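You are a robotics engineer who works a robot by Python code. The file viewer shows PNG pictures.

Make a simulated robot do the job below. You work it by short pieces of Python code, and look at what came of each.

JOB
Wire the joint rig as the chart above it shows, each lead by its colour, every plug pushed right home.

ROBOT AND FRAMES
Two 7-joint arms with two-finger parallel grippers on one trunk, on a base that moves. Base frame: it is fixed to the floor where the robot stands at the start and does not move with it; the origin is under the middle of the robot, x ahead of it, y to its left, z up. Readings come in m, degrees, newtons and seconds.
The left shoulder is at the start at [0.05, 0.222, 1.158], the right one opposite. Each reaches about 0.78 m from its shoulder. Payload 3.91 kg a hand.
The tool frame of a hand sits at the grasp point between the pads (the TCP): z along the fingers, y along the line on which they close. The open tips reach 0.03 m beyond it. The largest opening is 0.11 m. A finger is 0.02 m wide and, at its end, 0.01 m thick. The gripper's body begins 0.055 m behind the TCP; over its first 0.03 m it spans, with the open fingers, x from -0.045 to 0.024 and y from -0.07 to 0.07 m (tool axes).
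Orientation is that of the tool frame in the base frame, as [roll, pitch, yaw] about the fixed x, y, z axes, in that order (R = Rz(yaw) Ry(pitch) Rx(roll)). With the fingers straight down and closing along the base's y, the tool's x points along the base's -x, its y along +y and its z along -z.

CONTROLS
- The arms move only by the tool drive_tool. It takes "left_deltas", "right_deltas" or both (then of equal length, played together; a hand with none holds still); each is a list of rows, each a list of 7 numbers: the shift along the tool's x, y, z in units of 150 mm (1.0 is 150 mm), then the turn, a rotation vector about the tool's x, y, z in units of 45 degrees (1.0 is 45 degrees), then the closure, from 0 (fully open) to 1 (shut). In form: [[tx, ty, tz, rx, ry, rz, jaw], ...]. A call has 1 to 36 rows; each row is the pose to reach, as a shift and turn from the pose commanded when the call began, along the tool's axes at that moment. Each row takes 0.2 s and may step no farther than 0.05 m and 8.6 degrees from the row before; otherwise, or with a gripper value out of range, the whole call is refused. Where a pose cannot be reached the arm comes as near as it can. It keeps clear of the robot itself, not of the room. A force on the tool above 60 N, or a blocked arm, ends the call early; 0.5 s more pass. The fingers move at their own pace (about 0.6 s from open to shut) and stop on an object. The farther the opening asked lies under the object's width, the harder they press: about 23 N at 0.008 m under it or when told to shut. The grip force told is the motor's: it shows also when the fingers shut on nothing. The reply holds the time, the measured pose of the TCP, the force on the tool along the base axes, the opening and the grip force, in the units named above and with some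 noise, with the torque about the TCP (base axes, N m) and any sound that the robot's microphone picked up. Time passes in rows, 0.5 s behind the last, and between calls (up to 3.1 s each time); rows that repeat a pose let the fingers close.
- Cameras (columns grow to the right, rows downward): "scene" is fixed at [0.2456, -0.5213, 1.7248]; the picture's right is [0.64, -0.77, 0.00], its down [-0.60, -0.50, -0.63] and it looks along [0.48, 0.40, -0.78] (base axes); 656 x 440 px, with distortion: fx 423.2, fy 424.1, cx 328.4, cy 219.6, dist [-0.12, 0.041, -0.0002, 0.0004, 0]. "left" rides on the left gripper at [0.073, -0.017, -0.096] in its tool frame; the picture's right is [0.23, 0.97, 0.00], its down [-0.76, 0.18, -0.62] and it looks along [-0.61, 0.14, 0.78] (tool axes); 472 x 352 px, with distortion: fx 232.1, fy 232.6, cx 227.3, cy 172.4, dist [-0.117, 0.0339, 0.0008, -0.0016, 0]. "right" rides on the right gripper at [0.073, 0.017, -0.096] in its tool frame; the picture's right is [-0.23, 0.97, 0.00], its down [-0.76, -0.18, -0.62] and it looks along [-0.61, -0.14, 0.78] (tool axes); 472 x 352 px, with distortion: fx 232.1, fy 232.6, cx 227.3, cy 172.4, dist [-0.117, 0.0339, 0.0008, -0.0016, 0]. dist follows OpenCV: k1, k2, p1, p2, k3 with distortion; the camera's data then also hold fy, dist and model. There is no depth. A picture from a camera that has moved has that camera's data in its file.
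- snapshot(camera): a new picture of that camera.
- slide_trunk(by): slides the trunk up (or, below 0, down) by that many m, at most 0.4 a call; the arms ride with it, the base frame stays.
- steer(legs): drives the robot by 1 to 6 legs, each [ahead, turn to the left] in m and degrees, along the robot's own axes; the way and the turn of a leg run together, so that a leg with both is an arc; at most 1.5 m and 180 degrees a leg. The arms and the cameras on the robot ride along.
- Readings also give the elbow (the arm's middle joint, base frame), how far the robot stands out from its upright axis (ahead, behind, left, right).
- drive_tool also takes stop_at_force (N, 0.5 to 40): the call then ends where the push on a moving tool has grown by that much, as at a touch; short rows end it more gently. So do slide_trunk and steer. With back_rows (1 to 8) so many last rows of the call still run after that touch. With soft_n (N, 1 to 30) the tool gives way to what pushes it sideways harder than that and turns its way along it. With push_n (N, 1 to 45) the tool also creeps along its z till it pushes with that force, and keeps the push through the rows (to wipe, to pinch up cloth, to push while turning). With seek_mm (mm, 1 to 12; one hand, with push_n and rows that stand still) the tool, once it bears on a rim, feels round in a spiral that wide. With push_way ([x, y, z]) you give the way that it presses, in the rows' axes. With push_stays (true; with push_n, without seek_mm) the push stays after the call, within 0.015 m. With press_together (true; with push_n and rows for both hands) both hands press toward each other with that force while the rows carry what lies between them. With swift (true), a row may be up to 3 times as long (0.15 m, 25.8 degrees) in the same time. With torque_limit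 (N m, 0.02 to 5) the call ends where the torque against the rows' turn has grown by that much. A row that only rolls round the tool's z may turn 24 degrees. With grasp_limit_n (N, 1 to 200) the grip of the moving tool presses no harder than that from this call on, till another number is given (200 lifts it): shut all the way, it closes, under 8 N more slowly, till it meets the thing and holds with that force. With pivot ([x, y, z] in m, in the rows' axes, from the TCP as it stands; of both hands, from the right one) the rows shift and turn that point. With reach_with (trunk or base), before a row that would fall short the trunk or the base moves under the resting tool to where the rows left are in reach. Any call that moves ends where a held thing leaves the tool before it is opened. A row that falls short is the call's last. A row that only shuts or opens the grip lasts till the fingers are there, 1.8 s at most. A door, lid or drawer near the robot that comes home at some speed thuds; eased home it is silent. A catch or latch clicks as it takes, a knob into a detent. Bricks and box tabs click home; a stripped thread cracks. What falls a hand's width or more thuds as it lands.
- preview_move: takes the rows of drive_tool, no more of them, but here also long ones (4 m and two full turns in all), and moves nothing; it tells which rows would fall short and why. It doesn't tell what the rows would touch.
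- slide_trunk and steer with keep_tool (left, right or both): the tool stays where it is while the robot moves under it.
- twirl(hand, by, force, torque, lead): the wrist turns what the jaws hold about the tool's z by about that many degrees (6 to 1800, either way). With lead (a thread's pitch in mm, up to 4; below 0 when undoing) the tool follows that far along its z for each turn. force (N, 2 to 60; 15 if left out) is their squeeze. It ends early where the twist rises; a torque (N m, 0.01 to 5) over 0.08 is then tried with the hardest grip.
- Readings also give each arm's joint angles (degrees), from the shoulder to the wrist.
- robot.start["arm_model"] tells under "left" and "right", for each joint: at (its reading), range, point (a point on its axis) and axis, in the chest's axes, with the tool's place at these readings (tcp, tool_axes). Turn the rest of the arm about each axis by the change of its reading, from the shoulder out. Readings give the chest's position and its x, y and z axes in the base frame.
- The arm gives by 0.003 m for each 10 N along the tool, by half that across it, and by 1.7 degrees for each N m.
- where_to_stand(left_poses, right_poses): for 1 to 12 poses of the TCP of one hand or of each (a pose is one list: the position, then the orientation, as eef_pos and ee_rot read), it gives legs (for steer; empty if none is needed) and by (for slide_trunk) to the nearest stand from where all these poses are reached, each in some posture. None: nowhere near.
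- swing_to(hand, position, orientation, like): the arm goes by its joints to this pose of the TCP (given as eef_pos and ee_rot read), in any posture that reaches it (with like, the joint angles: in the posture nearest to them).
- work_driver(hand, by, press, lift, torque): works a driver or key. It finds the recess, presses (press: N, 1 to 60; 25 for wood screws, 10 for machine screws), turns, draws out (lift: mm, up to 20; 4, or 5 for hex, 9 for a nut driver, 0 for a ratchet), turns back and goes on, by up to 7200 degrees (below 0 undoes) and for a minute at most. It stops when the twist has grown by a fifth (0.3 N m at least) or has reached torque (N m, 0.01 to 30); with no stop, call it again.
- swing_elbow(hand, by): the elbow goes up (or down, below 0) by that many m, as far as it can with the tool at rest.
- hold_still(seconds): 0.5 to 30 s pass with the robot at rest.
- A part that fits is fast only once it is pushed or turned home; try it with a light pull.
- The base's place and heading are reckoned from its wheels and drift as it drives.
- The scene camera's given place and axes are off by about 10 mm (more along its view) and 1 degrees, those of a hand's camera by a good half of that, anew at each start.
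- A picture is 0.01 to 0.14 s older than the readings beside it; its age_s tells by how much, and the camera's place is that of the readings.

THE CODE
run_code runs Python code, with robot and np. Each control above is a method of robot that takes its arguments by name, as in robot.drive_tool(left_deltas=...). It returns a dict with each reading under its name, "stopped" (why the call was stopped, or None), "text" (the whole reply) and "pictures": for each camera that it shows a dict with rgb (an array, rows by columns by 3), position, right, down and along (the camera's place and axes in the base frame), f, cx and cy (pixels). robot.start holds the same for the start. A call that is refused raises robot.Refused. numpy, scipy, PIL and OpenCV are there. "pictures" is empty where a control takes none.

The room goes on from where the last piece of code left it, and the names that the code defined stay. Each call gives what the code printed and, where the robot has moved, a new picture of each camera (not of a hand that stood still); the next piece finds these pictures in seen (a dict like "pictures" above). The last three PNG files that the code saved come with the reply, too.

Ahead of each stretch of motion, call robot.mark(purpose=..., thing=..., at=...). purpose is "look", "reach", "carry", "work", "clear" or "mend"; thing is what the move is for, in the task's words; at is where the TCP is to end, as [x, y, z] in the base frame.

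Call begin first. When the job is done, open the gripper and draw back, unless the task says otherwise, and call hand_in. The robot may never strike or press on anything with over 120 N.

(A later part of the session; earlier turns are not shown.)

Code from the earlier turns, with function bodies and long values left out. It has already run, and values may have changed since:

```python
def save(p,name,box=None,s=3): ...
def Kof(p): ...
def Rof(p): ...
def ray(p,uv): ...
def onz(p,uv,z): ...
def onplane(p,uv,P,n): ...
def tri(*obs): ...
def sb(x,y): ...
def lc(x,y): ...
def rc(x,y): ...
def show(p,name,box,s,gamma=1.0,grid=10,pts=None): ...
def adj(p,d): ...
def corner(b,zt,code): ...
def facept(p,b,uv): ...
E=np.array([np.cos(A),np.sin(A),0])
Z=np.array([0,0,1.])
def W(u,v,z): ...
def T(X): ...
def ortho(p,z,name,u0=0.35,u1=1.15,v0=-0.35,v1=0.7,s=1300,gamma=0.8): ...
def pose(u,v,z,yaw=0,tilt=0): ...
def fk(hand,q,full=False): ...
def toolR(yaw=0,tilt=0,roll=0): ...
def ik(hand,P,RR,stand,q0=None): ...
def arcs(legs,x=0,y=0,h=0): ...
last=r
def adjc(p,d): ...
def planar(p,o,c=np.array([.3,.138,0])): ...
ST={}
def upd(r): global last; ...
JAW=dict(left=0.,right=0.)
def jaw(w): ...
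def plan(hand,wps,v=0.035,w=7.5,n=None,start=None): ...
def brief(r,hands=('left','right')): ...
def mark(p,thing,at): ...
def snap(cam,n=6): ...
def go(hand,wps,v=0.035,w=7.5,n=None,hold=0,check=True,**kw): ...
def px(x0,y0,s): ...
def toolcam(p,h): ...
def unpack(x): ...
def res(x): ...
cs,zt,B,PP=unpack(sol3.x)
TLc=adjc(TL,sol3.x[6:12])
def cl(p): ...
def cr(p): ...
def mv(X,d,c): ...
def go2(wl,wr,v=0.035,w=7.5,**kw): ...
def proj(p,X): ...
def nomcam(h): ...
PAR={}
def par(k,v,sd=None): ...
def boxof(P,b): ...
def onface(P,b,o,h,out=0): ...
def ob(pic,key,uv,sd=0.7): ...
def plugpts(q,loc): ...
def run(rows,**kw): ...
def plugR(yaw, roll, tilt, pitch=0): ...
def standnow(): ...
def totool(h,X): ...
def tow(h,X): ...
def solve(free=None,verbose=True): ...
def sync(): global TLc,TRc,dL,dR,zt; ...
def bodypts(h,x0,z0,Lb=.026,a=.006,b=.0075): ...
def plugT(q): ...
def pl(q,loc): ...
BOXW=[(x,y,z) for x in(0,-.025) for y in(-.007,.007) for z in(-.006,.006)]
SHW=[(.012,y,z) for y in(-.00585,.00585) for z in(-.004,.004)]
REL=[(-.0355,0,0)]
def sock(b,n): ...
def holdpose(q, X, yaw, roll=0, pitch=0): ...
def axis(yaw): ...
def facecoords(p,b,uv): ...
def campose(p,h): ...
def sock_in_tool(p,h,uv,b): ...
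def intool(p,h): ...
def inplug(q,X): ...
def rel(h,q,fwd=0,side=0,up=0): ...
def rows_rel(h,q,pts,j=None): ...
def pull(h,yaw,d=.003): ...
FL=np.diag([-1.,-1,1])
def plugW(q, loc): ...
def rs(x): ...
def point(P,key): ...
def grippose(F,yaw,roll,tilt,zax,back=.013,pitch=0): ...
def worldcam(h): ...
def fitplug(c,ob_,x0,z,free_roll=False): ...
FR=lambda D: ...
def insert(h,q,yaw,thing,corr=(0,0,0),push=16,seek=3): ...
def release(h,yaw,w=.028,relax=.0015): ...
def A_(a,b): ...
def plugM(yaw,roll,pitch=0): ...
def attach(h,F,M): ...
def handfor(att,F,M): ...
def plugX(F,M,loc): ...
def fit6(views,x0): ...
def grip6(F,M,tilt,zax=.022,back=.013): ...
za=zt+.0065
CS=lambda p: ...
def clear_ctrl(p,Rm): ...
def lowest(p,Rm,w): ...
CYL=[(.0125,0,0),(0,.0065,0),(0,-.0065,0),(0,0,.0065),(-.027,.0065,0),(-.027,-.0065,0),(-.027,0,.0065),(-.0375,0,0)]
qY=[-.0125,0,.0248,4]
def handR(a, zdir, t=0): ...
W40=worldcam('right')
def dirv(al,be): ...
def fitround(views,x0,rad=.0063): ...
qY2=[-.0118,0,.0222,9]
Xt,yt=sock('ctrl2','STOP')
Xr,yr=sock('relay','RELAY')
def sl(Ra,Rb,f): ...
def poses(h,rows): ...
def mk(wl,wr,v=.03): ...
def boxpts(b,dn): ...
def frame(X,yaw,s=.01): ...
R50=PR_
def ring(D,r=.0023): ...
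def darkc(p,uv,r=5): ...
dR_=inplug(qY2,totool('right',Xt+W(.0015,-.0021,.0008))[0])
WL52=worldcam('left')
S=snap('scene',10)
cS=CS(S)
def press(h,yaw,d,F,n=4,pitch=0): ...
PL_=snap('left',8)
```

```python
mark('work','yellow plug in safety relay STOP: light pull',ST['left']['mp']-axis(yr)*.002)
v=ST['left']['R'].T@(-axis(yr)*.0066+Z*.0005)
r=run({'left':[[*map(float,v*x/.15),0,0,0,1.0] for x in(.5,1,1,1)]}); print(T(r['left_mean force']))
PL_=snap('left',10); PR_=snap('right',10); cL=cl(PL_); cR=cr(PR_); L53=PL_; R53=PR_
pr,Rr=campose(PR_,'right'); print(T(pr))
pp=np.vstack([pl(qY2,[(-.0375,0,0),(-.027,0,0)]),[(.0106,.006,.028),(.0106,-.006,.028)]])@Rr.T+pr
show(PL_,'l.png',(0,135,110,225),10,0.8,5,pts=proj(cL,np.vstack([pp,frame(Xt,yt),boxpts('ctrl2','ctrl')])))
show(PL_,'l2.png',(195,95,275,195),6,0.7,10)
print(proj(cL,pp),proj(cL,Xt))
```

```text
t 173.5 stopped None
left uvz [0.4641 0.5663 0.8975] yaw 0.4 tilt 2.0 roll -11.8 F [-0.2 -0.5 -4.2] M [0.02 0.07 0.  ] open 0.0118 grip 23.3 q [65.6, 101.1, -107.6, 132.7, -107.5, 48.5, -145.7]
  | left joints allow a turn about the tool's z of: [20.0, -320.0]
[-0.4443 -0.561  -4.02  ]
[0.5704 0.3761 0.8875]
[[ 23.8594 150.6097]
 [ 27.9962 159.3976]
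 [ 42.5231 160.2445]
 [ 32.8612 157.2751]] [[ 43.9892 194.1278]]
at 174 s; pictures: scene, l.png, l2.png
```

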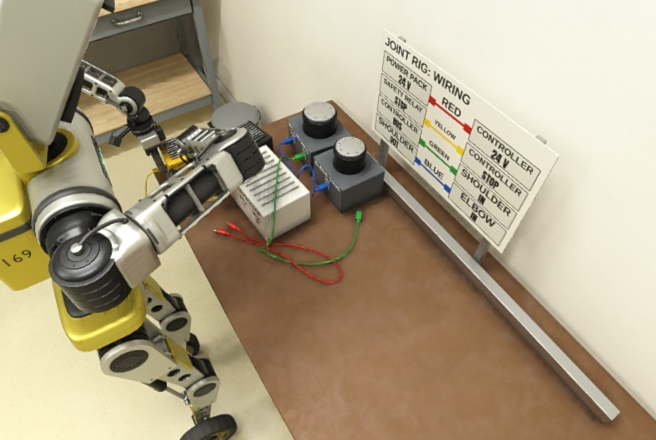

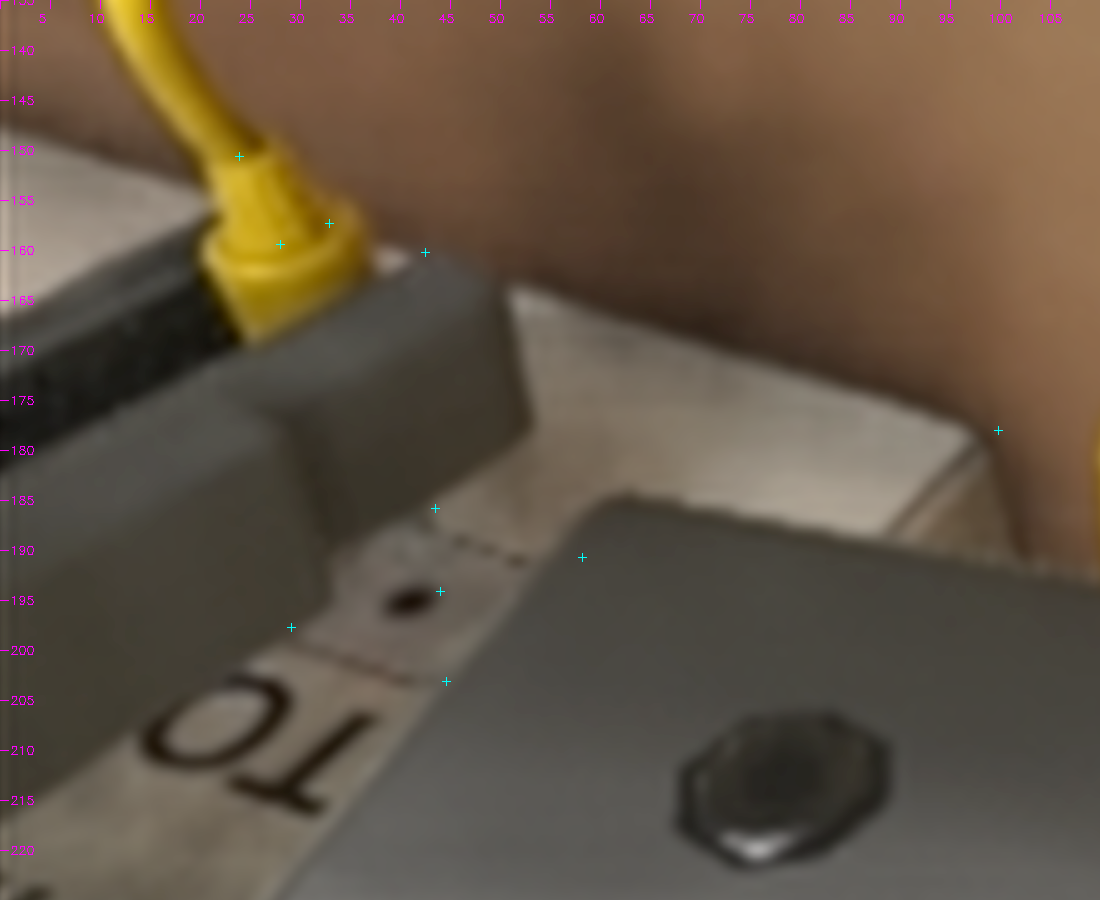

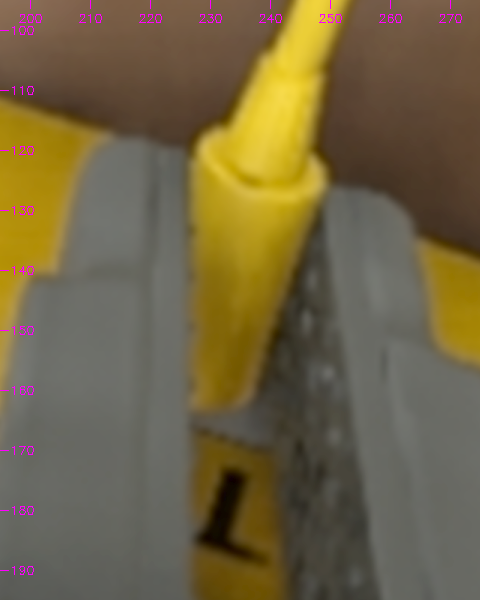

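```python
X,res=tri((cL,(41,195.2)),(cR,(235.4,191.1))); print(T(X),res,T(X-Xt)); print('in plug frame',inplug(qY2,Rr.T@(X-pr)))
Xe,res=tri((cL,(24.2,150.5)),(cR,(214.5,112.3))); print('relief end',Rr.T@(Xe-pr),res,pl(qY2,[(-.0375,0,0)]))
Xe,res=tri((cL,(28.6,158.9)),(cR,(219.8,129.2))); print('rear',Rr.T@(Xe-pr),res,pl(qY2,[(-.027,0,0)]))
v=ST['left']['R'].T@(-axis(yr)*.0025-Z*.0008)
r=run({'left':[[*map(float,v*x/.15),0,0,0,1.0] for x in(1,1,1)]}); print(T(r['left_mean force']))
PL_=snap('left',6); show(PL_,'l2.png',(195,95,275,195),6,0.7,10)
```

```text
[0.6063 0.3768 0.8702] [0.0002, 0.0002] [-0.0001 -0.0017  0.0023]
in plug frame [ 0.0208 -0.0018  0.0029]
relief end [0.0254 0.0002 0.0165] [0.0001, 0.0001] [[0.0252 0.     0.0163]]
rear [0.0151 0.0001 0.0186] [0.0, 0.0] [[0.0149 0.     0.018 ]]
t 174.2 stopped None
left uvz [0.4639 0.5662 0.8973] yaw 0.4 tilt 2.7 roll -11.8 F [ 4.9  0.7 -2.2] M [ 0.04 -0.11  0.07] open 0.0118 grip 23.2 q [65.4, 101.4, -107.8, 133.0, -108.3, 47.8, -145.3]
  | left joints allow a turn about the tool's z of: [20.0, -320.0]
[ 4.0451  0.9287 -1.89  ]
at 174 s; pictures: scene, l2.png
```

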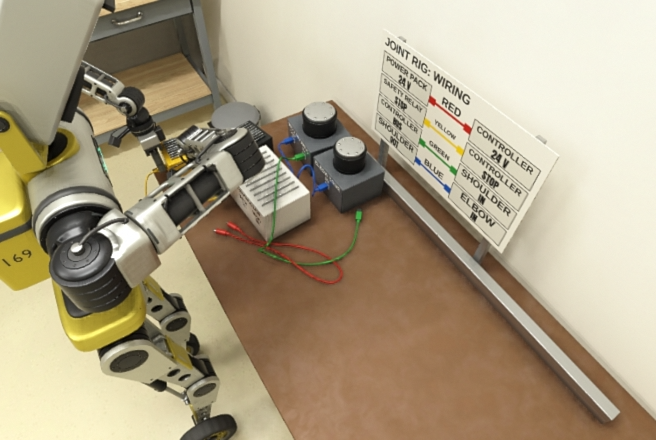

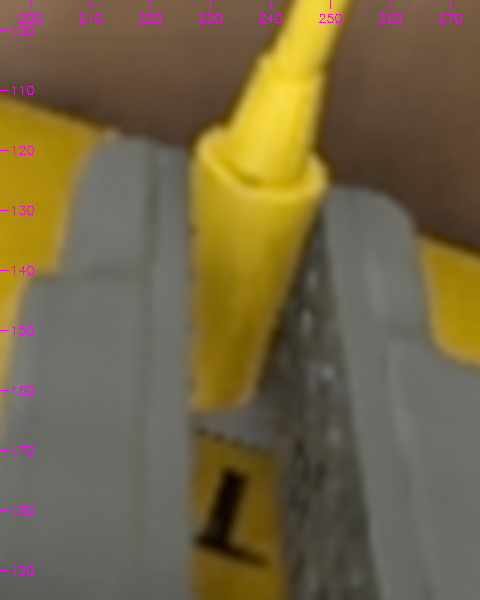

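```python
mark('clear','yellow plug in safety relay STOP',ST['left']['mp'])
release('left',yr,.026,.002)
def plugin(h,q,yaw,thing,corr,gap=.0208):
    p0=ST[h]['p'].copy(); mark('work',thing,p0+axis(yaw)*.019)
    v=ST[h]['R'].T@axis(yaw); c0=rel(h,q,*corr); m0=ST[h]['mp'].copy()
    rows=[[*map(float,(c0+v*x)/.15),0,0,0,JAW[h]] for x in(0,.004,.008,.012)]
    r=run({h:rows},stop_at_force=6); d=(ST[h]['mp']-m0)@axis(yaw); print('went',d)
    return r,d
r,d=plugin('right',qY2,yt,'yellow plug into controller STOP',(.0005,-.0018,.0038))
PR_=snap('right',6); PL_=snap('left',6)
show(PR_,'r.png',(190,95,270,215),8,0.7,10)
show(PL_,'l.png',(0,135,110,225),8,0.8,5)
```

```text
t 175.0 stopped None
left uvz [0.4633 0.567  0.8971] yaw 0.5 tilt 1.9 roll -12.0 F [ 0.7  0.2 -0.5] M [-0.02  0.02 -0.01] open 0.026 grip 0.1 q [65.5, 101.0, -107.5, 132.6, -107.2, 48.5, -145.7]
  | left joints allow a turn about the tool's z of: [20.0, -320.0]
t 176.3 stopped None
right uvz [0.5787 0.3757 0.8919] yaw 4.1 tilt 8.7 roll 0.3 F [-3.1  1.9  2.1] M [ 0.03 -0.01  0.06] open 0.0115 grip 23.3 q [83.5, -18.3, -115.2, 78.1, -101.1, 66.5, -83.3]
  | right joints allow a turn about the tool's z of: [280.0, -90.0]
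went 0.007961675971680364
at 176 s; pictures: scene, right, left, r.png, l.png
```

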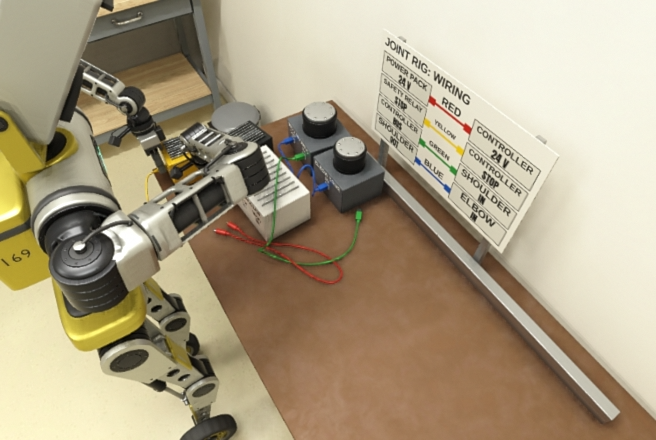

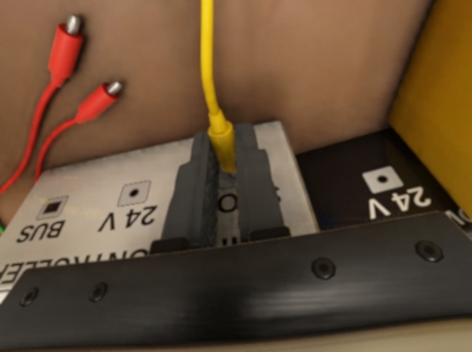

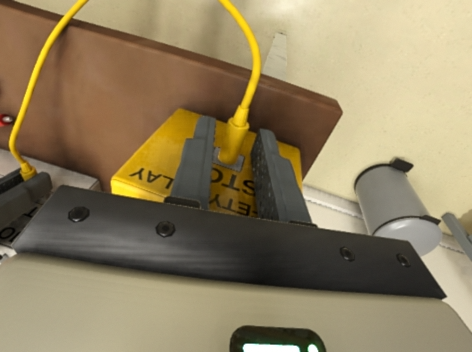

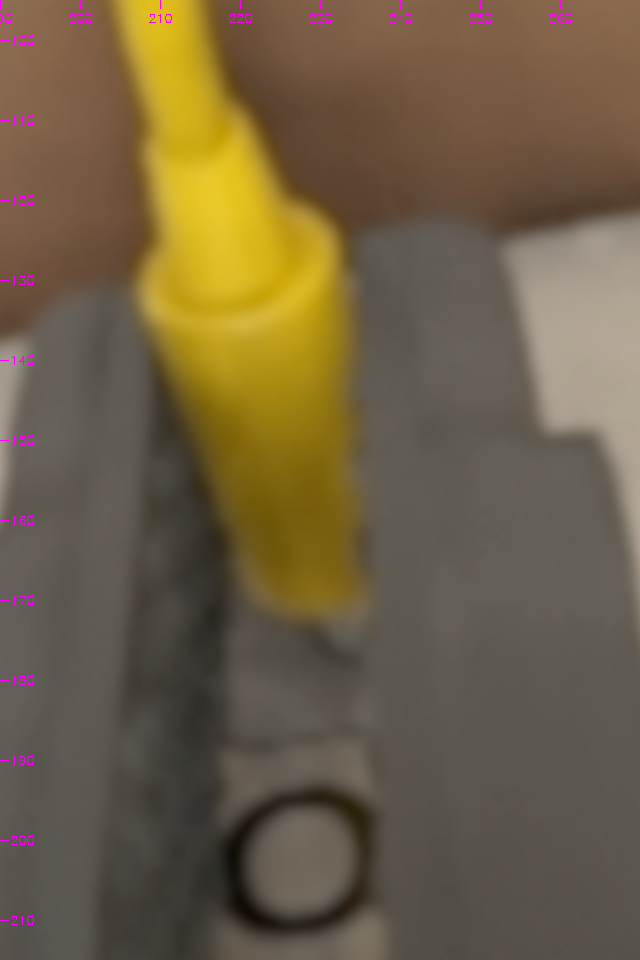

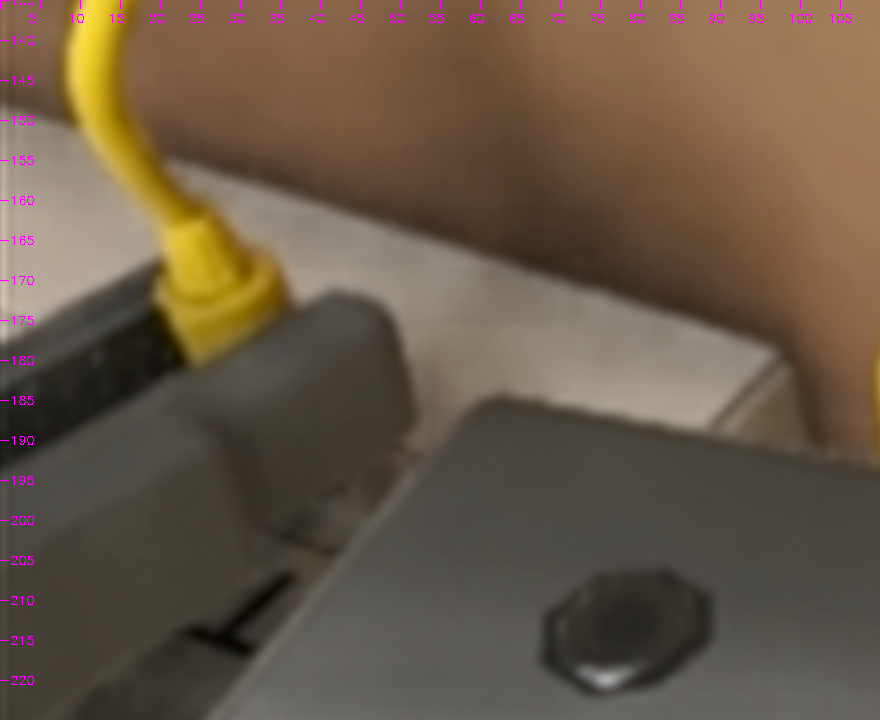

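```python
h='right'; v=ST[h]['R'].T@axis(yt); c0=rel(h,qY2,0,.0005,.0005); m0=ST[h]['mp'].copy()
r=run({h:[[*map(float,(c0+v*x)/.15),0,0,0,1.0] for x in(.003,.006,.009,.011)]},stop_at_force=13); print('went',T(ST[h]['mp']-m0))
PR_=snap('right',6); PL_=snap('left',6)
show(PR_,'r.png',(190,95,270,215),8,0.7,10)
show(PL_,'l.png',(0,135,110,225),8,0.8,5)
```

```text
t 177.4 stopped None
right uvz [0.5869 0.3775 0.8922] yaw 3.9 tilt 8.3 roll -0.1 F [-12.7  -3.5   3.7] M [-0.06  0.15 -0.05] open 0.0115 grip 23.1 q [81.0, -17.6, -112.4, 75.8, -102.7, 69.4, -86.1]
  | right joints allow a turn about the tool's z of: [290.0, -80.0]
went [0.0082 0.0018 0.0003]
at 177 s; pictures: scene, right, r.png, l.png
```

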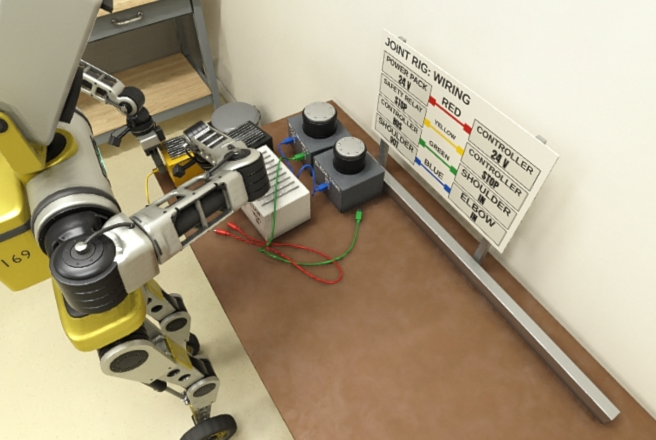

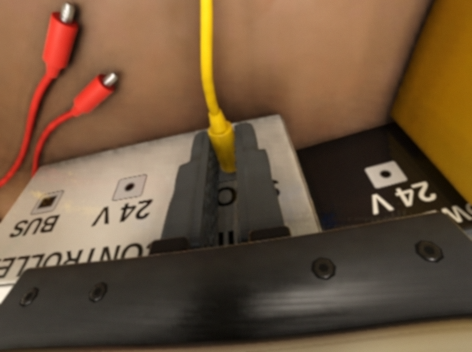

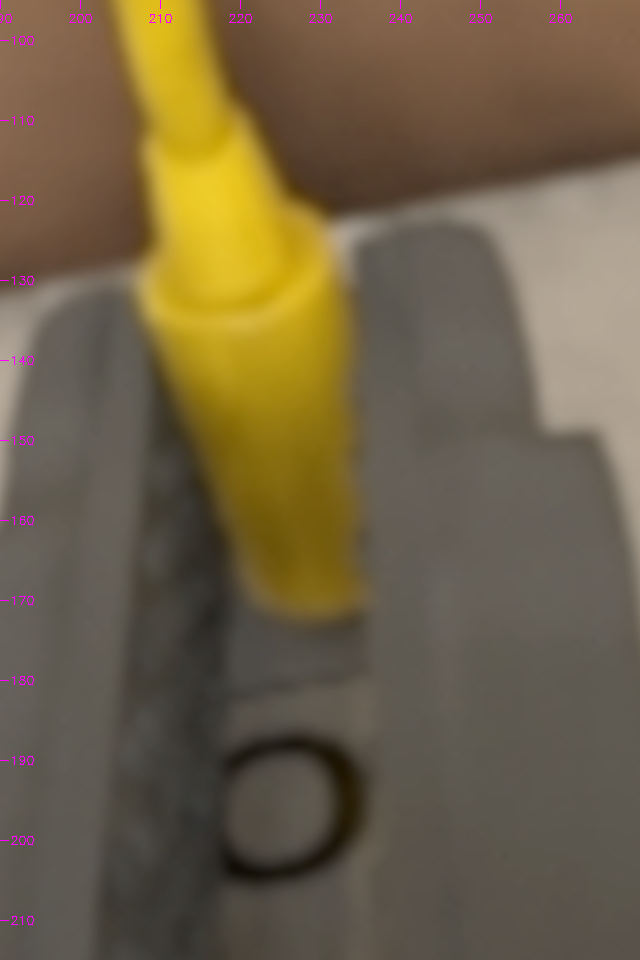

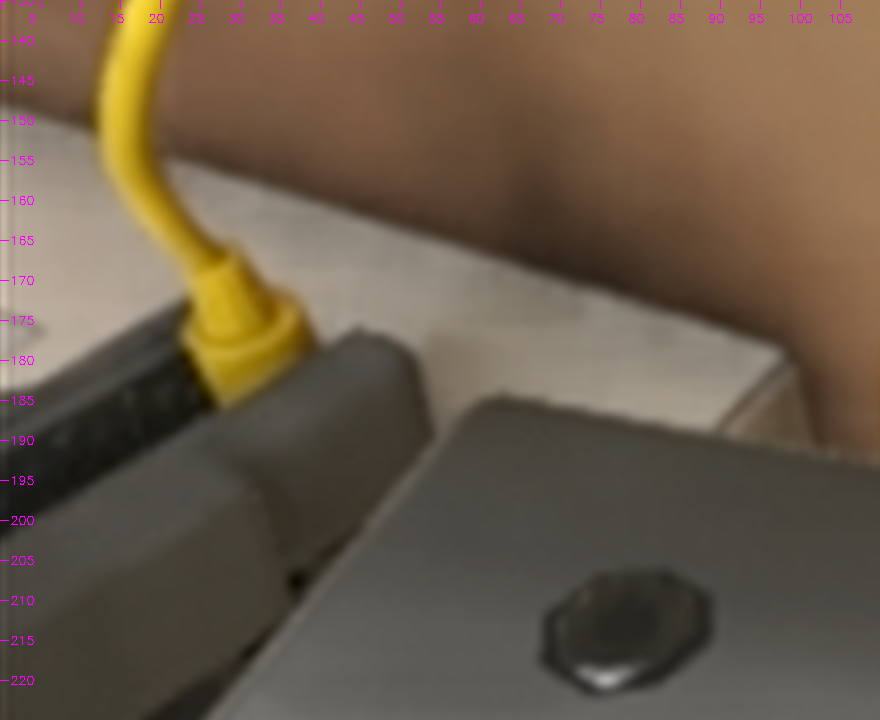

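```python
h='right'; v=ST[h]['R'].T@axis(yt); c0=rel(h,qY2,0,-.0007,.0007); m0=ST[h]['mp'].copy()
r=run({h:[[*map(float,(c0+v*x)/.15),0,0,0,1.0] for x in(.002,.004,.005)]},stop_at_force=7); print('went',T(ST[h]['mp']-m0))
PR_=snap('right',6); PL_=snap('left',6)
show(PR_,'r.png',(190,95,270,215),8,0.7,10)
show(PL_,'l.png',(0,135,110,225),8,0.8,5)
```

```text
t 178.2 stopped None
right uvz [0.5902 0.3777 0.8941] yaw 4.1 tilt 8.1 roll 0.2 F [-11.4  -0.1  -0.3] M [-0.    0.2   0.01] open 0.0115 grip 23.1 q [80.9, -17.4, -112.2, 75.2, -102.4, 69.1, -87.2]
  | right joints allow a turn about the tool's z of: [290.0, -80.0]
  | heard: snap
   far from aim right [-0.009   0.0022  0.0011]
went [0.0032 0.0001 0.0019]
at 178 s; pictures: scene, right, r.png, l.png
```

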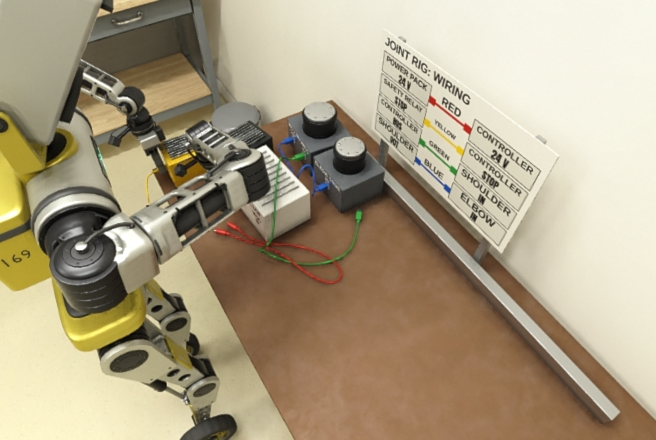

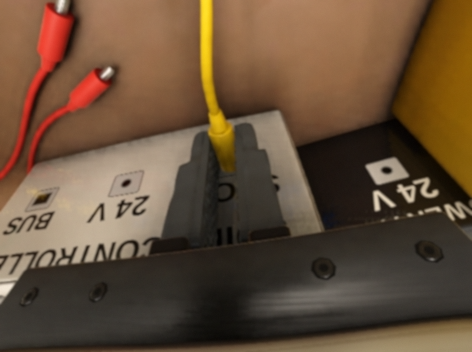

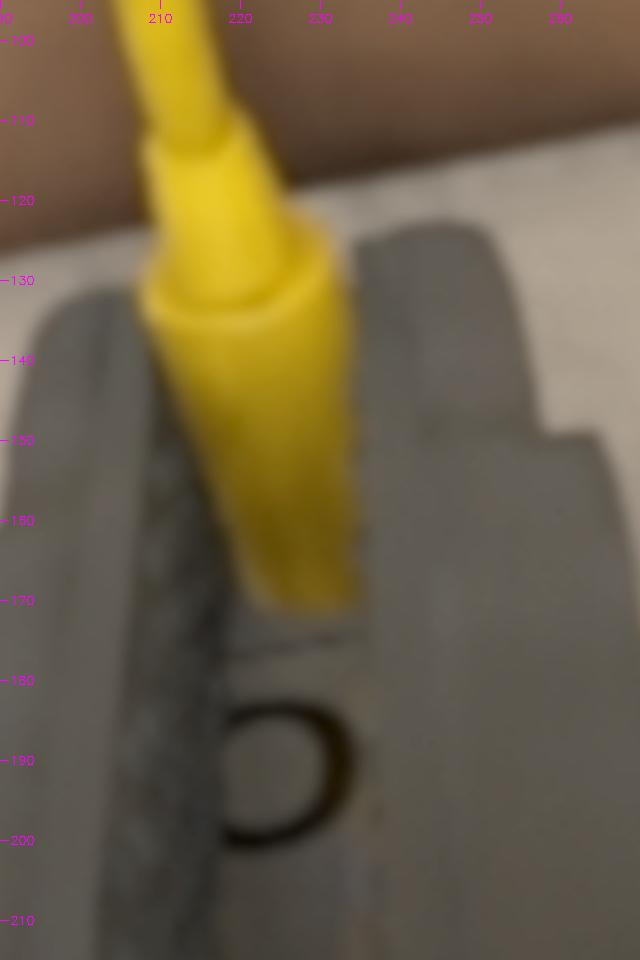

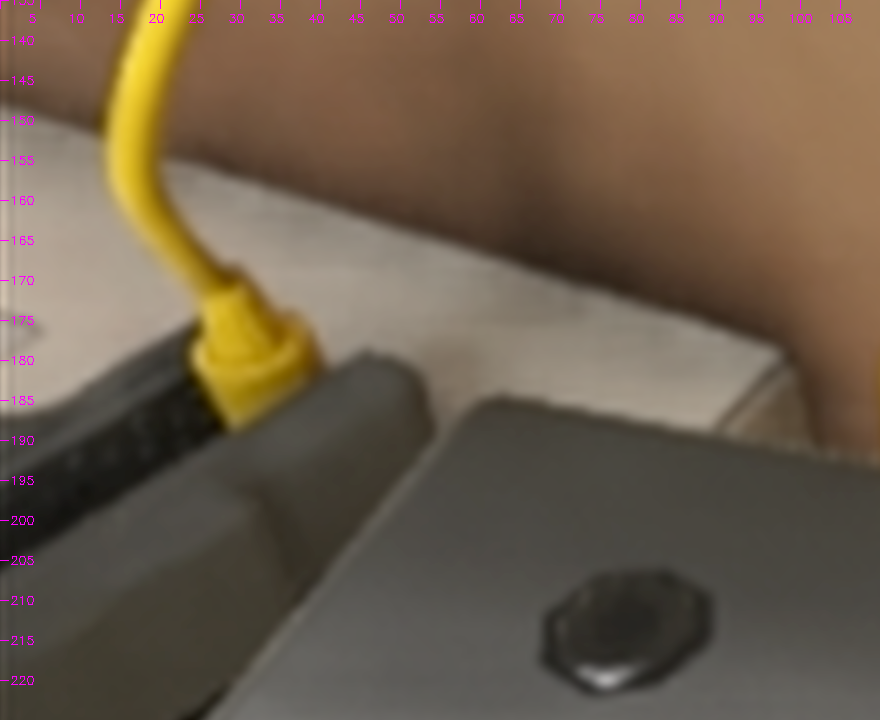

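```python
mark('work','yellow plug in controller STOP: light pull',ST['right']['mp']-axis(yt)*.002)
v=ST['right']['R'].T@(-axis(yt)*.0098)
r=run({'right':[[*map(float,v*x/.15),0,0,0,1.0] for x in(.5,1,1,1)]}); print(T(r['right_mean force']))
PR_=snap('right',8); R54=PR_; cR=cr(PR_)
show(PR_,'r.png',(190,95,270,215),6,0.7,10)
show(PR_,'r2.png',(0,0,150,190),5.5,0.8,10)
show(R50,'r3.png',(60,20,160,140),8,0.8,10)
```

```text
t 179.1 stopped None
right uvz [0.5898 0.3776 0.8937] yaw 4.0 tilt 9.1 roll 0.3 F [ 2.3  3.7 -0.6] M [ 0.06 -0.04  0.1 ] open 0.0115 grip 23.3 q [81.2, -17.4, -112.6, 76.4, -103.6, 68.9, -85.5]
  | right joints allow a turn about the tool's z of: [280.0, -80.0]
   far from aim right [ 0.0094  0.0006 -0.0004]
[ 2.6823  4.163  -1.17  ]
at 179 s; pictures: scene, r.png, r2.png, r3.png
```

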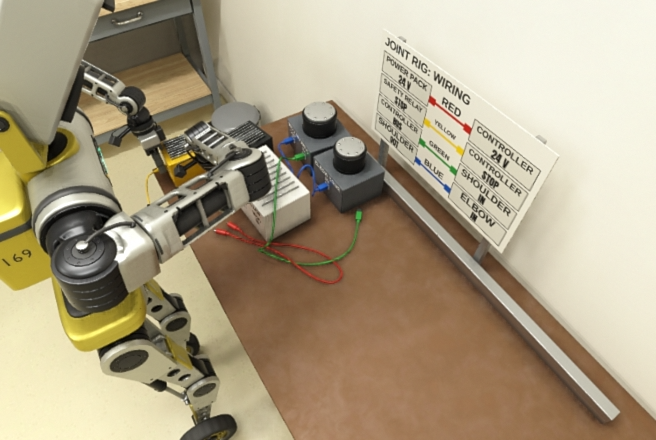

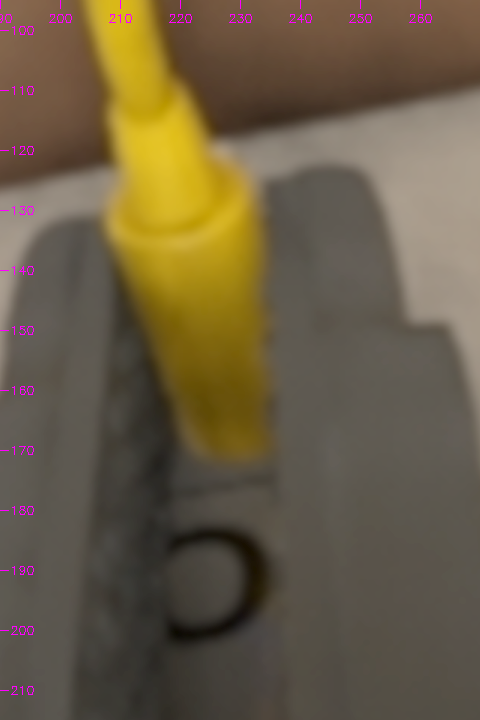

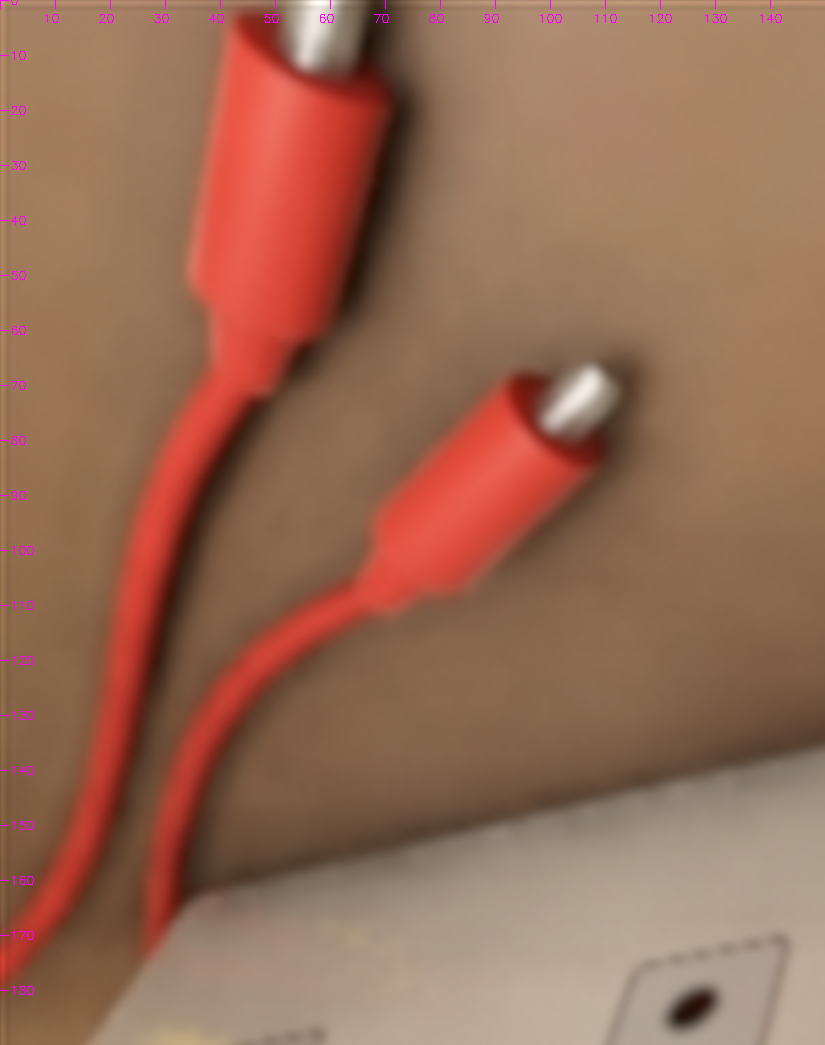

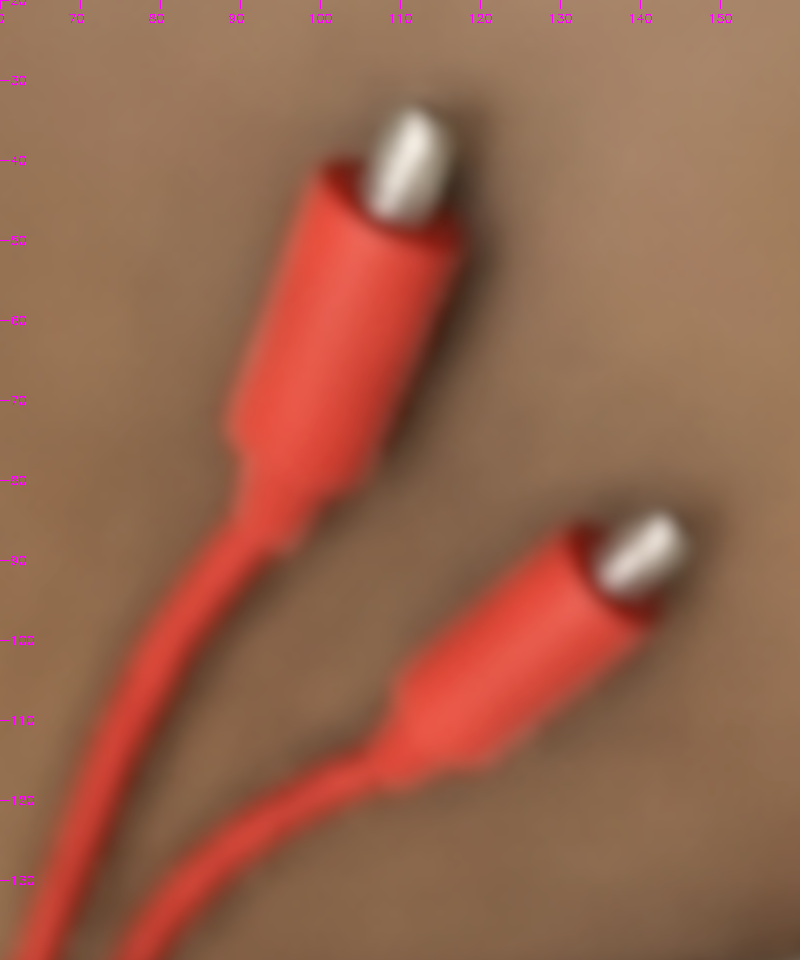

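```python
c50=cr(R50); c54=cr(R54)
for n,p0,p1 in[('r1front',(108.8,45.5),(57,9.5)),('r1rear',(96.8,77.5),(46.5,56.5)),('r1rel',(93,87),(44.3,69.5)),('r2tip',(143.5,86.5),(109.5,69)),('r2front',(136.6,92.3),(101,76.3)),('r2rear',(115.5,110.3),(76,101.5)),('r2rel',(108,116.3),(68,108.5))]:
    X,res=tri((c50,p0),(c54,p1)); print(n,T(X),res,T(onz(c50,p0,za)),T(onz(c54,p1,za)))
print('r1tip',T(onz(c50,(113,35.5),za)),'dia',np.linalg.norm(onz(c50,(100,40.5),za)-onz(c50,(117.8,50.5),za)))
gq=fitplug(W40,[((-.025,.007,.006),(357.8,155.5)),((-.025,-.007,.006),(365.3,161)),((0,-.007,.006),(372,150)),((0,.007,.006),(364.7,143.8))],[.867,.153,46,0],zt+.006,True)
st=standnow(); print(st)
Fg=W(gq[0],gq[1],zt+.006); Cg=Fg-axis(gq[2])*.013
def clear_el(p,Rm):
    x0,y0,a=PAR['pos_el']; e=np.array([np.cos(a),np.sin(a),0]); l=np.array([-np.sin(a),np.cos(a),0]); o=np.array([x0,y0,zt])
    pts=np.array([(x,y,z) for x in np.linspace(-.045,.024,15) for y in np.linspace(0,.056,12) for z in(-.055,-.065,-.075)])@Rm.T+p-o
    d=np.c_[-pts@e,-pts@l,pts[:,2]-.0955]; return np.where((d>0).any(1),np.linalg.norm(np.clip(d,0,None),axis=1),d.max(1)).min()
for yaw in(22,28):
  for tilt,lean in((10,6),(14,6),(14,10),(18,6),(18,10)):
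    p,Rm=grippose(Cg+axis(yaw)*.013,yaw,lean,tilt,.0238); print(yaw,tilt,lean,round(clear_el(p,Rm),4),round(lowest(p,Rm,.032),4),ik('right',p,Rm,st,[80,10,-100,60,-90,65,-160])[:2],ik('right',p,Rm,(*st[:3],st[3]-.075),[80,10,-100,60,-90,65,-160])[:2])
```

```text
r1front [0.517  0.3034 0.8308] [0.0002, 0.0002] [0.5173 0.3026 0.829 ] [0.5172 0.302  0.829 ]
r1rear [0.5357 0.284  0.8331] [0.0004, 0.0004] [0.5367 0.2818 0.829 ] [0.5368 0.2805 0.829 ]
r1rel [0.5426 0.2757 0.8309] [0.0002, 0.0002] [0.5432 0.2745 0.829 ] [0.5433 0.2738 0.829 ]
r2tip [0.5507 0.315  0.8318] [0.0003, 0.0003] [0.5517 0.314  0.829 ] [0.5519 0.3132 0.829 ]
r2front [0.5532 0.3086 0.8336] [0.0001, 0.0001] [0.5552 0.3065 0.829 ] [0.555  0.3058 0.829 ]
r2rear [0.564  0.2853 0.8353] [0.0005, 0.0005] [0.5668 0.2817 0.829 ] [0.5673 0.28   0.829 ]
r2rel [0.5685 0.2753 0.8337] [0.0002, 0.0002] [0.5709 0.2722 0.829 ] [0.5709 0.2712 0.829 ]
r1tip [0.5119 0.3087 0.829 ] dia 0.012666855681405331
fit [ 0.8739  0.1509 48.8219  1.1795] [ 0.4 -0.6  0.3 -0.4 -0.4  0.2 -0.3  0.9  0.1]
(np.float64(0.24243112475269296), np.float64(0.22708676701019861), np.float64(-0.8999999999999986), 1.2353)
22 10 6 -0.0052 -0.0018 (array([  72.,    5.,  -97.,   34.,  -90.,   58., -172.]), 21.9) (array([  78.,    7.,  -92.,   37.,  -90.,   67., -172.]), 6.6)
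22 14 6 -0.0047 -0.0022 (array([  72.,    6.,  -97.,   35.,  -90.,   54., -172.]), 12.2) (array([  79.,   10.,  -96.,   42.,  -87.,   62., -170.]), 0.0)
22 14 10 -0.0009 -0.0039 (array([  71.,    9.,  -94.,   38.,  -90.,   54., -172.]), 19.9) (array([  76.,   11.,  -89.,   42.,  -90.,   64., -172.]), 4.1)
22 18 6 -0.0039 -0.0026 (array([  71.,    8.,  -98.,   37.,  -90.,   50., -172.]), 3.1) (array([  79.,   14.,  -97.,   50.,  -90.,   57., -166.]), 0.0)
22 18 10 -0.0005 -0.0042 (array([  70.,   10.,  -94.,   40.,  -90.,   50., -172.]), 11.2) (array([  78.,   14.,  -95.,   48.,  -87.,   57., -170.]), 0.0)
28 10 6 -0.0044 -0.0018 (array([  73.,    8., -100.,   41.,  -90.,   57., -172.]), 35.0) (array([  79.,   10.,  -95.,   45.,  -90.,   66., -172.]), 21.5)
28 14 6 -0.0035 -0.0022 (array([  73.,    9., -100.,   43.,  -90.,   53., -172.]), 26.3) (array([  79.,   12.,  -95.,   47.,  -90.,   62., -172.]), 12.9)
28 14 10 -0.0004 -0.0039 (array([  72.,   11.,  -97.,   45.,  -90.,   53., -172.]), 35.4) (array([  77.,   14.,  -91.,   49.,  -90.,   62., -172.]), 21.3)
28 18 6 -0.0024 -0.0026 (array([  73.,   11., -101.,   45.,  -90.,   48., -172.]), 18.2) (array([  79.,   14.,  -96.,   50.,  -90.,   58., -172.]), 4.8)
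28 18 10 0.0007 -0.0042 (array([  72.,   13.,  -98.,   47.,  -90.,   49., -172.]), 27.6) (array([  77.,   16.,  -92.,   52.,  -90.,   58., -172.]), 13.4)
at 179 s; pictures: none, as the robot has not moved
```

```python
def gripflip(F,yaw,lean,tilt,zax,back=.013):
    Rm=plugR(yaw,lean,tilt)@FL; return F-axis(yaw)*back-Rm@np.array([PAR['fing'][2],0,zax]),Rm
def clearbox(p,Rm,b,dn,extra=0.0005):
    x0,y0,a=PAR['pos_'+b]; w,d_,h=PAR['dim_'+dn][:3]; e=np.array([np.cos(a),np.sin(a),0]); l=np.array([-np.sin(a),np.cos(a),0]); o=np.array([x0,y0,zt])
    pts=np.array([(x,y,z) for x in np.linspace(-.045,.024,15) for y in np.linspace(-.056,.056,23) for z in(-.055,-.065,-.075,-.085)])@Rm.T+p-o
    d=np.c_[-pts@e,pts@e-d_,-pts@l,pts@l-w,pts[:,2]-h-extra]; return round(np.where((d>0).any(1),np.linalg.norm(np.clip(d,0,None),axis=1),d.max(1)).min(),4)
for yaw in(49,56):
  for tilt,lean in((14,0),(18,0),(14,4),(18,3)):
    p,Rm=gripflip(Fg,yaw,lean,tilt,.0243,.0145); print(yaw,tilt,lean,clearbox(p,Rm,'el','el'),round(lowest(p,Rm,.028),4),ik('right',p,Rm,st,[80,10,-100,60,-90,65,0])[:2],ik('right',p,Rm,(*st[:3],st[3]-.075),[80,10,-100,60,-90,65,0])[:2])
Fr2=W(.5551,.3062,za); yr2=np.degrees(np.arctan2(.3062-.2717,.5551-.5709)); Fr1=W(.5172,.3023,za); yr1=np.degrees(np.arctan2(.3023-.2742,.5172-.5432)); print(yr2,yr1)
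for lean in(-4,-6,-8):
  for yaw in(yr2,yr2+10):
    p,Rm=grippose(Fr2+axis(yr2+90)*.003,yaw,lean,3,.0245,.015); cam=p+Rm@TLc['position']; print(lean,round(yaw),T(p),clearbox(p,Rm,'ctrl2','ctrl'),round(lowest(p,Rm,.027),4),T(cam).round(3),ik('left',p,Rm,st,[80,30,-100,110,-100,70,30])[:2])
```

```text
49 14 0 0.0057 0.0007 (array([ 70.,  -1., -95.,  20., -85.,  58., -32.]), 0.0) (array([ 79.,   9., -96.,  41., -87.,  64., -19.]), 0.0)
49 18 0 0.0114 0.0003 (array([ 70.,   6., -95.,  31., -86.,  53., -27.]), 0.0) (array([ 79.,  13., -95.,  47., -87.,  59., -17.]), 0.0)
49 14 4 0.0057 -0.0008 (array([ 70.,  -5., -97.,   8., -75.,  61., -41.]), 5.0) (array([ 78.,   7., -93.,  34., -83.,  66., -25.]), 0.0)
49 18 3 0.0115 -0.0008 (array([ 70.,   3., -92.,  23., -83.,  56., -34.]), 0.0) (array([ 78.,  12., -93.,  43., -84.,  61., -21.]), 0.0)
56 14 0 0.0112 0.0007 (array([ 70.,  -6., -95.,   8., -79.,  60., -47.]), 1.9) (array([ 79.,   8., -95.,  37., -85.,  65., -30.]), 0.0)
56 18 0 0.017 0.0003 (array([ 70.,   3., -92.,  23., -83.,  56., -41.]), 0.0) (array([ 78.,  12., -94.,  43., -85.,  61., -28.]), 0.0)
56 14 4 0.0112 -0.0008 (array([ 71.,  -5., -98.,   8., -73.,  62., -48.]), 10.8) (array([ 78.,   4., -92.,  27., -82.,  69., -36.]), 0.0)
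56 18 3 0.017 -0.0008 (array([ 70.,  -4., -91.,   8., -76.,  60., -51.]), 1.8) (array([ 77.,  10., -92.,  37., -82.,  64., -33.]), 0.0)
114.60640693695196 132.77706543690425
-4 115 [0.5569 0.2909 0.8535] -0.0034 0.0011 [0.601 0.227 0.949] (array([  74.,   23., -113.,  112., -118.,   74.,   33.]), 0.0)
-4 125 [0.5593 0.2919 0.8535] -0.006 0.0011 [0.614 0.237 0.949] (array([  73.,   23., -112.,  111., -117.,   75.,   41.]), 0.0)
-6 115 [0.5562 0.2905 0.8534] -0.0007 0.0004 [0.597 0.225 0.949] (array([  74.,   22., -114.,  112., -120.,   75.,   35.]), 0.0)
-6 125 [0.5586 0.2914 0.8534] -0.0036 0.0004 [0.611 0.234 0.949] (array([  73.,   22., -112.,  111., -119.,   77.,   43.]), 0.0)
-8 115 [0.5554 0.2902 0.8533] 0.0021 -0.0003 [0.594 0.224 0.95 ] (array([  74.,   21., -114.,  113., -122.,   77.,   37.]), 0.0)
-8 125 [0.5579 0.2909 0.8533] -0.001 -0.0003 [0.607 0.232 0.95 ] (array([  73.,   21., -113.,  112., -120.,   78.,   45.]), 0.0)
at 179 s; pictures: none, as the robot has not moved
```

```python
mark('clear','yellow plug in controller STOP',ST['right']['mp'])
release('right',yt,.026,.0015)
for h in ST: ST[h]['p'],ST[h]['R']=ST[h]['mp'].copy(),ST[h]['mR'].copy()
pgr,Rgr=gripflip(Fg,49,0,15,.0243,.0145); pgl,Rgl=grippose(Fr2,111,-10,1,.0248,.015)
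print(clearbox(pgr,Rgr,'el','el'),lowest(pgr,Rgr,.028),clearbox(pgl,Rgl,'ctrl2','ctrl'),lowest(pgl,Rgl,.018))
DZ=.075
hr=pgr-Rgr[:,2]*.06+Z*DZ; hl=pgl-Rgl[:,2]*.055+Z*DZ
p0,R0=ST['right']['p'],ST['right']['R']
wr=[(p0+Z*.05-E*.008,R0,None),(W(.60,.32,1.01),plugR(-15,0,8),None),(W(.72,.16,1.04),plugR(-80,-5,0),jaw(.028)),(hr,Rgr,jaw(.03))]
p0,R0=ST['left']['p'],ST['left']['R']
wl=[(W(.458,.574,.945),plugR(0,-18,3),None),(W(.475,.57,.99),plugR(3,-22,3),None),(W(.555,.48,1.0),plugR(35,-15,0),None),(W(.555,.35,1.0),plugR(85,-10,0),jaw(.022)),(hl,Rgl,jaw(.02))]
b=plan('right',wr,v=.03,w=8); a=plan('left',wl,v=.028,w=8); print(len(a),len(b))
n=max(len(a),len(b)); a=plan('left',wl,v=.028,w=8,n=n+1); b=plan('right',wr,v=.03,w=8,n=n)
n=max(len(a),len(b)); a+=[a[-1]]*(n-len(a)); b+=[b[-1]]*(n-len(b))
def handpts(h,p,Rm):
    s=-1 if h=='left' else 1
    return np.array([(0,0,.02),(-.01,.04,-.07),(-.01,-.04,-.07),(.08,s*.017,-.105),(0,0,-.15),(0,0,-.25)])@Rm.T+p
print([round(np.linalg.norm(handpts('left',*x)[:,None]-handpts('right',*y)[None],axis=2).min(),2) for x,y in zip(poses('left',a),poses('right',b))])
print(len(a),robot.preview_move(left_deltas=a,right_deltas=b)['text'])
```

```text
t 179.6 stopped None
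right uvz [0.5906 0.3749 0.8927] yaw 3.9 tilt 8.9 roll -0.0 F [-0.4  0.4  0.2] M [0.01 0.   0.  ] open 0.0257 grip 0.0 q [81.2, -17.3, -112.6, 76.3, -103.2, 69.2, -85.8]
  | right joints allow a turn about the tool's z of: [290.0, -80.0]
0.0071 0.0006163428001554339 0.0047 0.0002766323609225685
20 22
[np.float64(0.16), np.float64(0.17), np.float64(0.17), np.float64(0.18), np.float64(0.2), np.float64(0.2), np.float64(0.19), np.float64(0.19), np.float64(0.18), np.float64(0.18), np.float64(0.19), np.float64(0.21), np.float64(0.22), np.float64(0.24), np.float64(0.25), np.float64(0.26), np.float64(0.25), np.float64(0.25), np.float64(0.25), np.float64(0.25), np.float64(0.25), np.float64(0.25), np.float64(0.24)]
23 every row is in reach
at 180 s; pictures: scene, right
```

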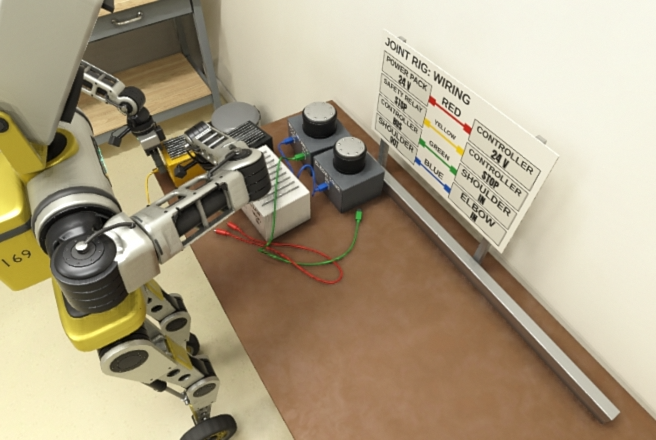

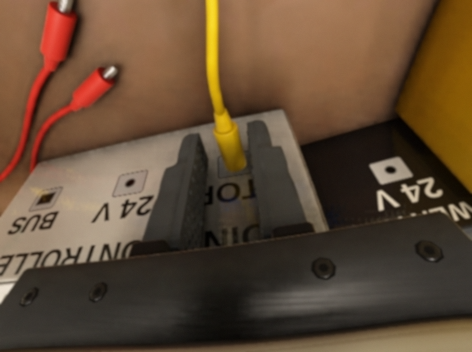

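```python
mark('reach','first red plug (left hand) and second green plug (right hand)',hl-Z*DZ)
r=run({'left':a,'right':b})
keep={h:(ST[h]['p'].copy(),ST[h]['R'].copy()) for h in ST}
r=upd(robot.slide_trunk(by=-DZ)); brief(r)
for h in ST:
    ST[h]['mp'],ST[h]['mR']=ST[h]['p'].copy(),ST[h]['R'].copy(); ST[h]['p']=.5*(ST[h]['p']+keep[h][0]-Z*DZ); ST[h]['R']=keep[h][1]
S=snap('scene',6); PR_=snap('right',8); PL_=snap('left',8)
show(PL_,'l.png',(0,0,472,352),2.2,0.8,20)
RED=[(.008,0,0),(0,.0063,0),(0,-.0063,0),(-.028,.0063,0),(-.028,-.0063,0),(-.038,0,0)]
show(PL_,'l2.png',(170,50,300,160),8,0.8,10,pts=proj(worldcam('left'),np.vstack([plugX(Fr2,plugM(yr2,0),RED),plugX(Fr1,plugM(yr1,0),RED)])))
show(PR_,'r.png',(170,50,300,160),8,0.8,10,pts=proj(worldcam('right'),plugX(Fg,plugM(49,0),BOXW+SHW+REL)))
```

```text
t 184.8 stopped None
left uvz [0.5479 0.2888 0.9821] yaw 111.0 tilt 0.9 roll -10.2 F [ 0.2  0.4 -0.2] M [-0.   -0.02  0.  ] open 0.0199 grip 0.0 q [72.1, 26.5, -88.8, 128.7, -115.0, 101.0, 32.3]
right uvz [0.8468 0.1236 0.9821] yaw -131.0 tilt -14.9 roll -0.3 F [ 0.1  0.6 -0.1] M [0.01 0.01 0.02] open 0.0297 grip 0.1 q [85.3, 16.8, -96.3, 54.5, -85.5, 66.6, -13.4]
  | left joints allow a turn about the tool's z of: [210.0, -140.0]
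  | right joints allow a turn about the tool's z of: [180.0, -150.0]
t 186.3 stopped None
left uvz [0.5469 0.2884 0.9075] yaw 111.0 tilt 0.9 roll -10.2 F [ 0.  -0.3  0.1] M [ 0.01 -0.04  0.01] open 0.0199 grip 0.1 q [72.9, 26.5, -89.6, 128.6, -114.7, 100.2, 32.5]
right uvz [0.8467 0.1224 0.9085] yaw -131.0 tilt -15.0 roll -0.3 F [0.6 0.1 0.6] M [-0.05 -0.02  0.  ] open 0.0297 grip 0.1 q [85.7, 16.9, -97.1, 54.4, -84.8, 66.3, -13.5]
at 186 s; pictures: scene, right, left, l.png, l2.png, r.png
```

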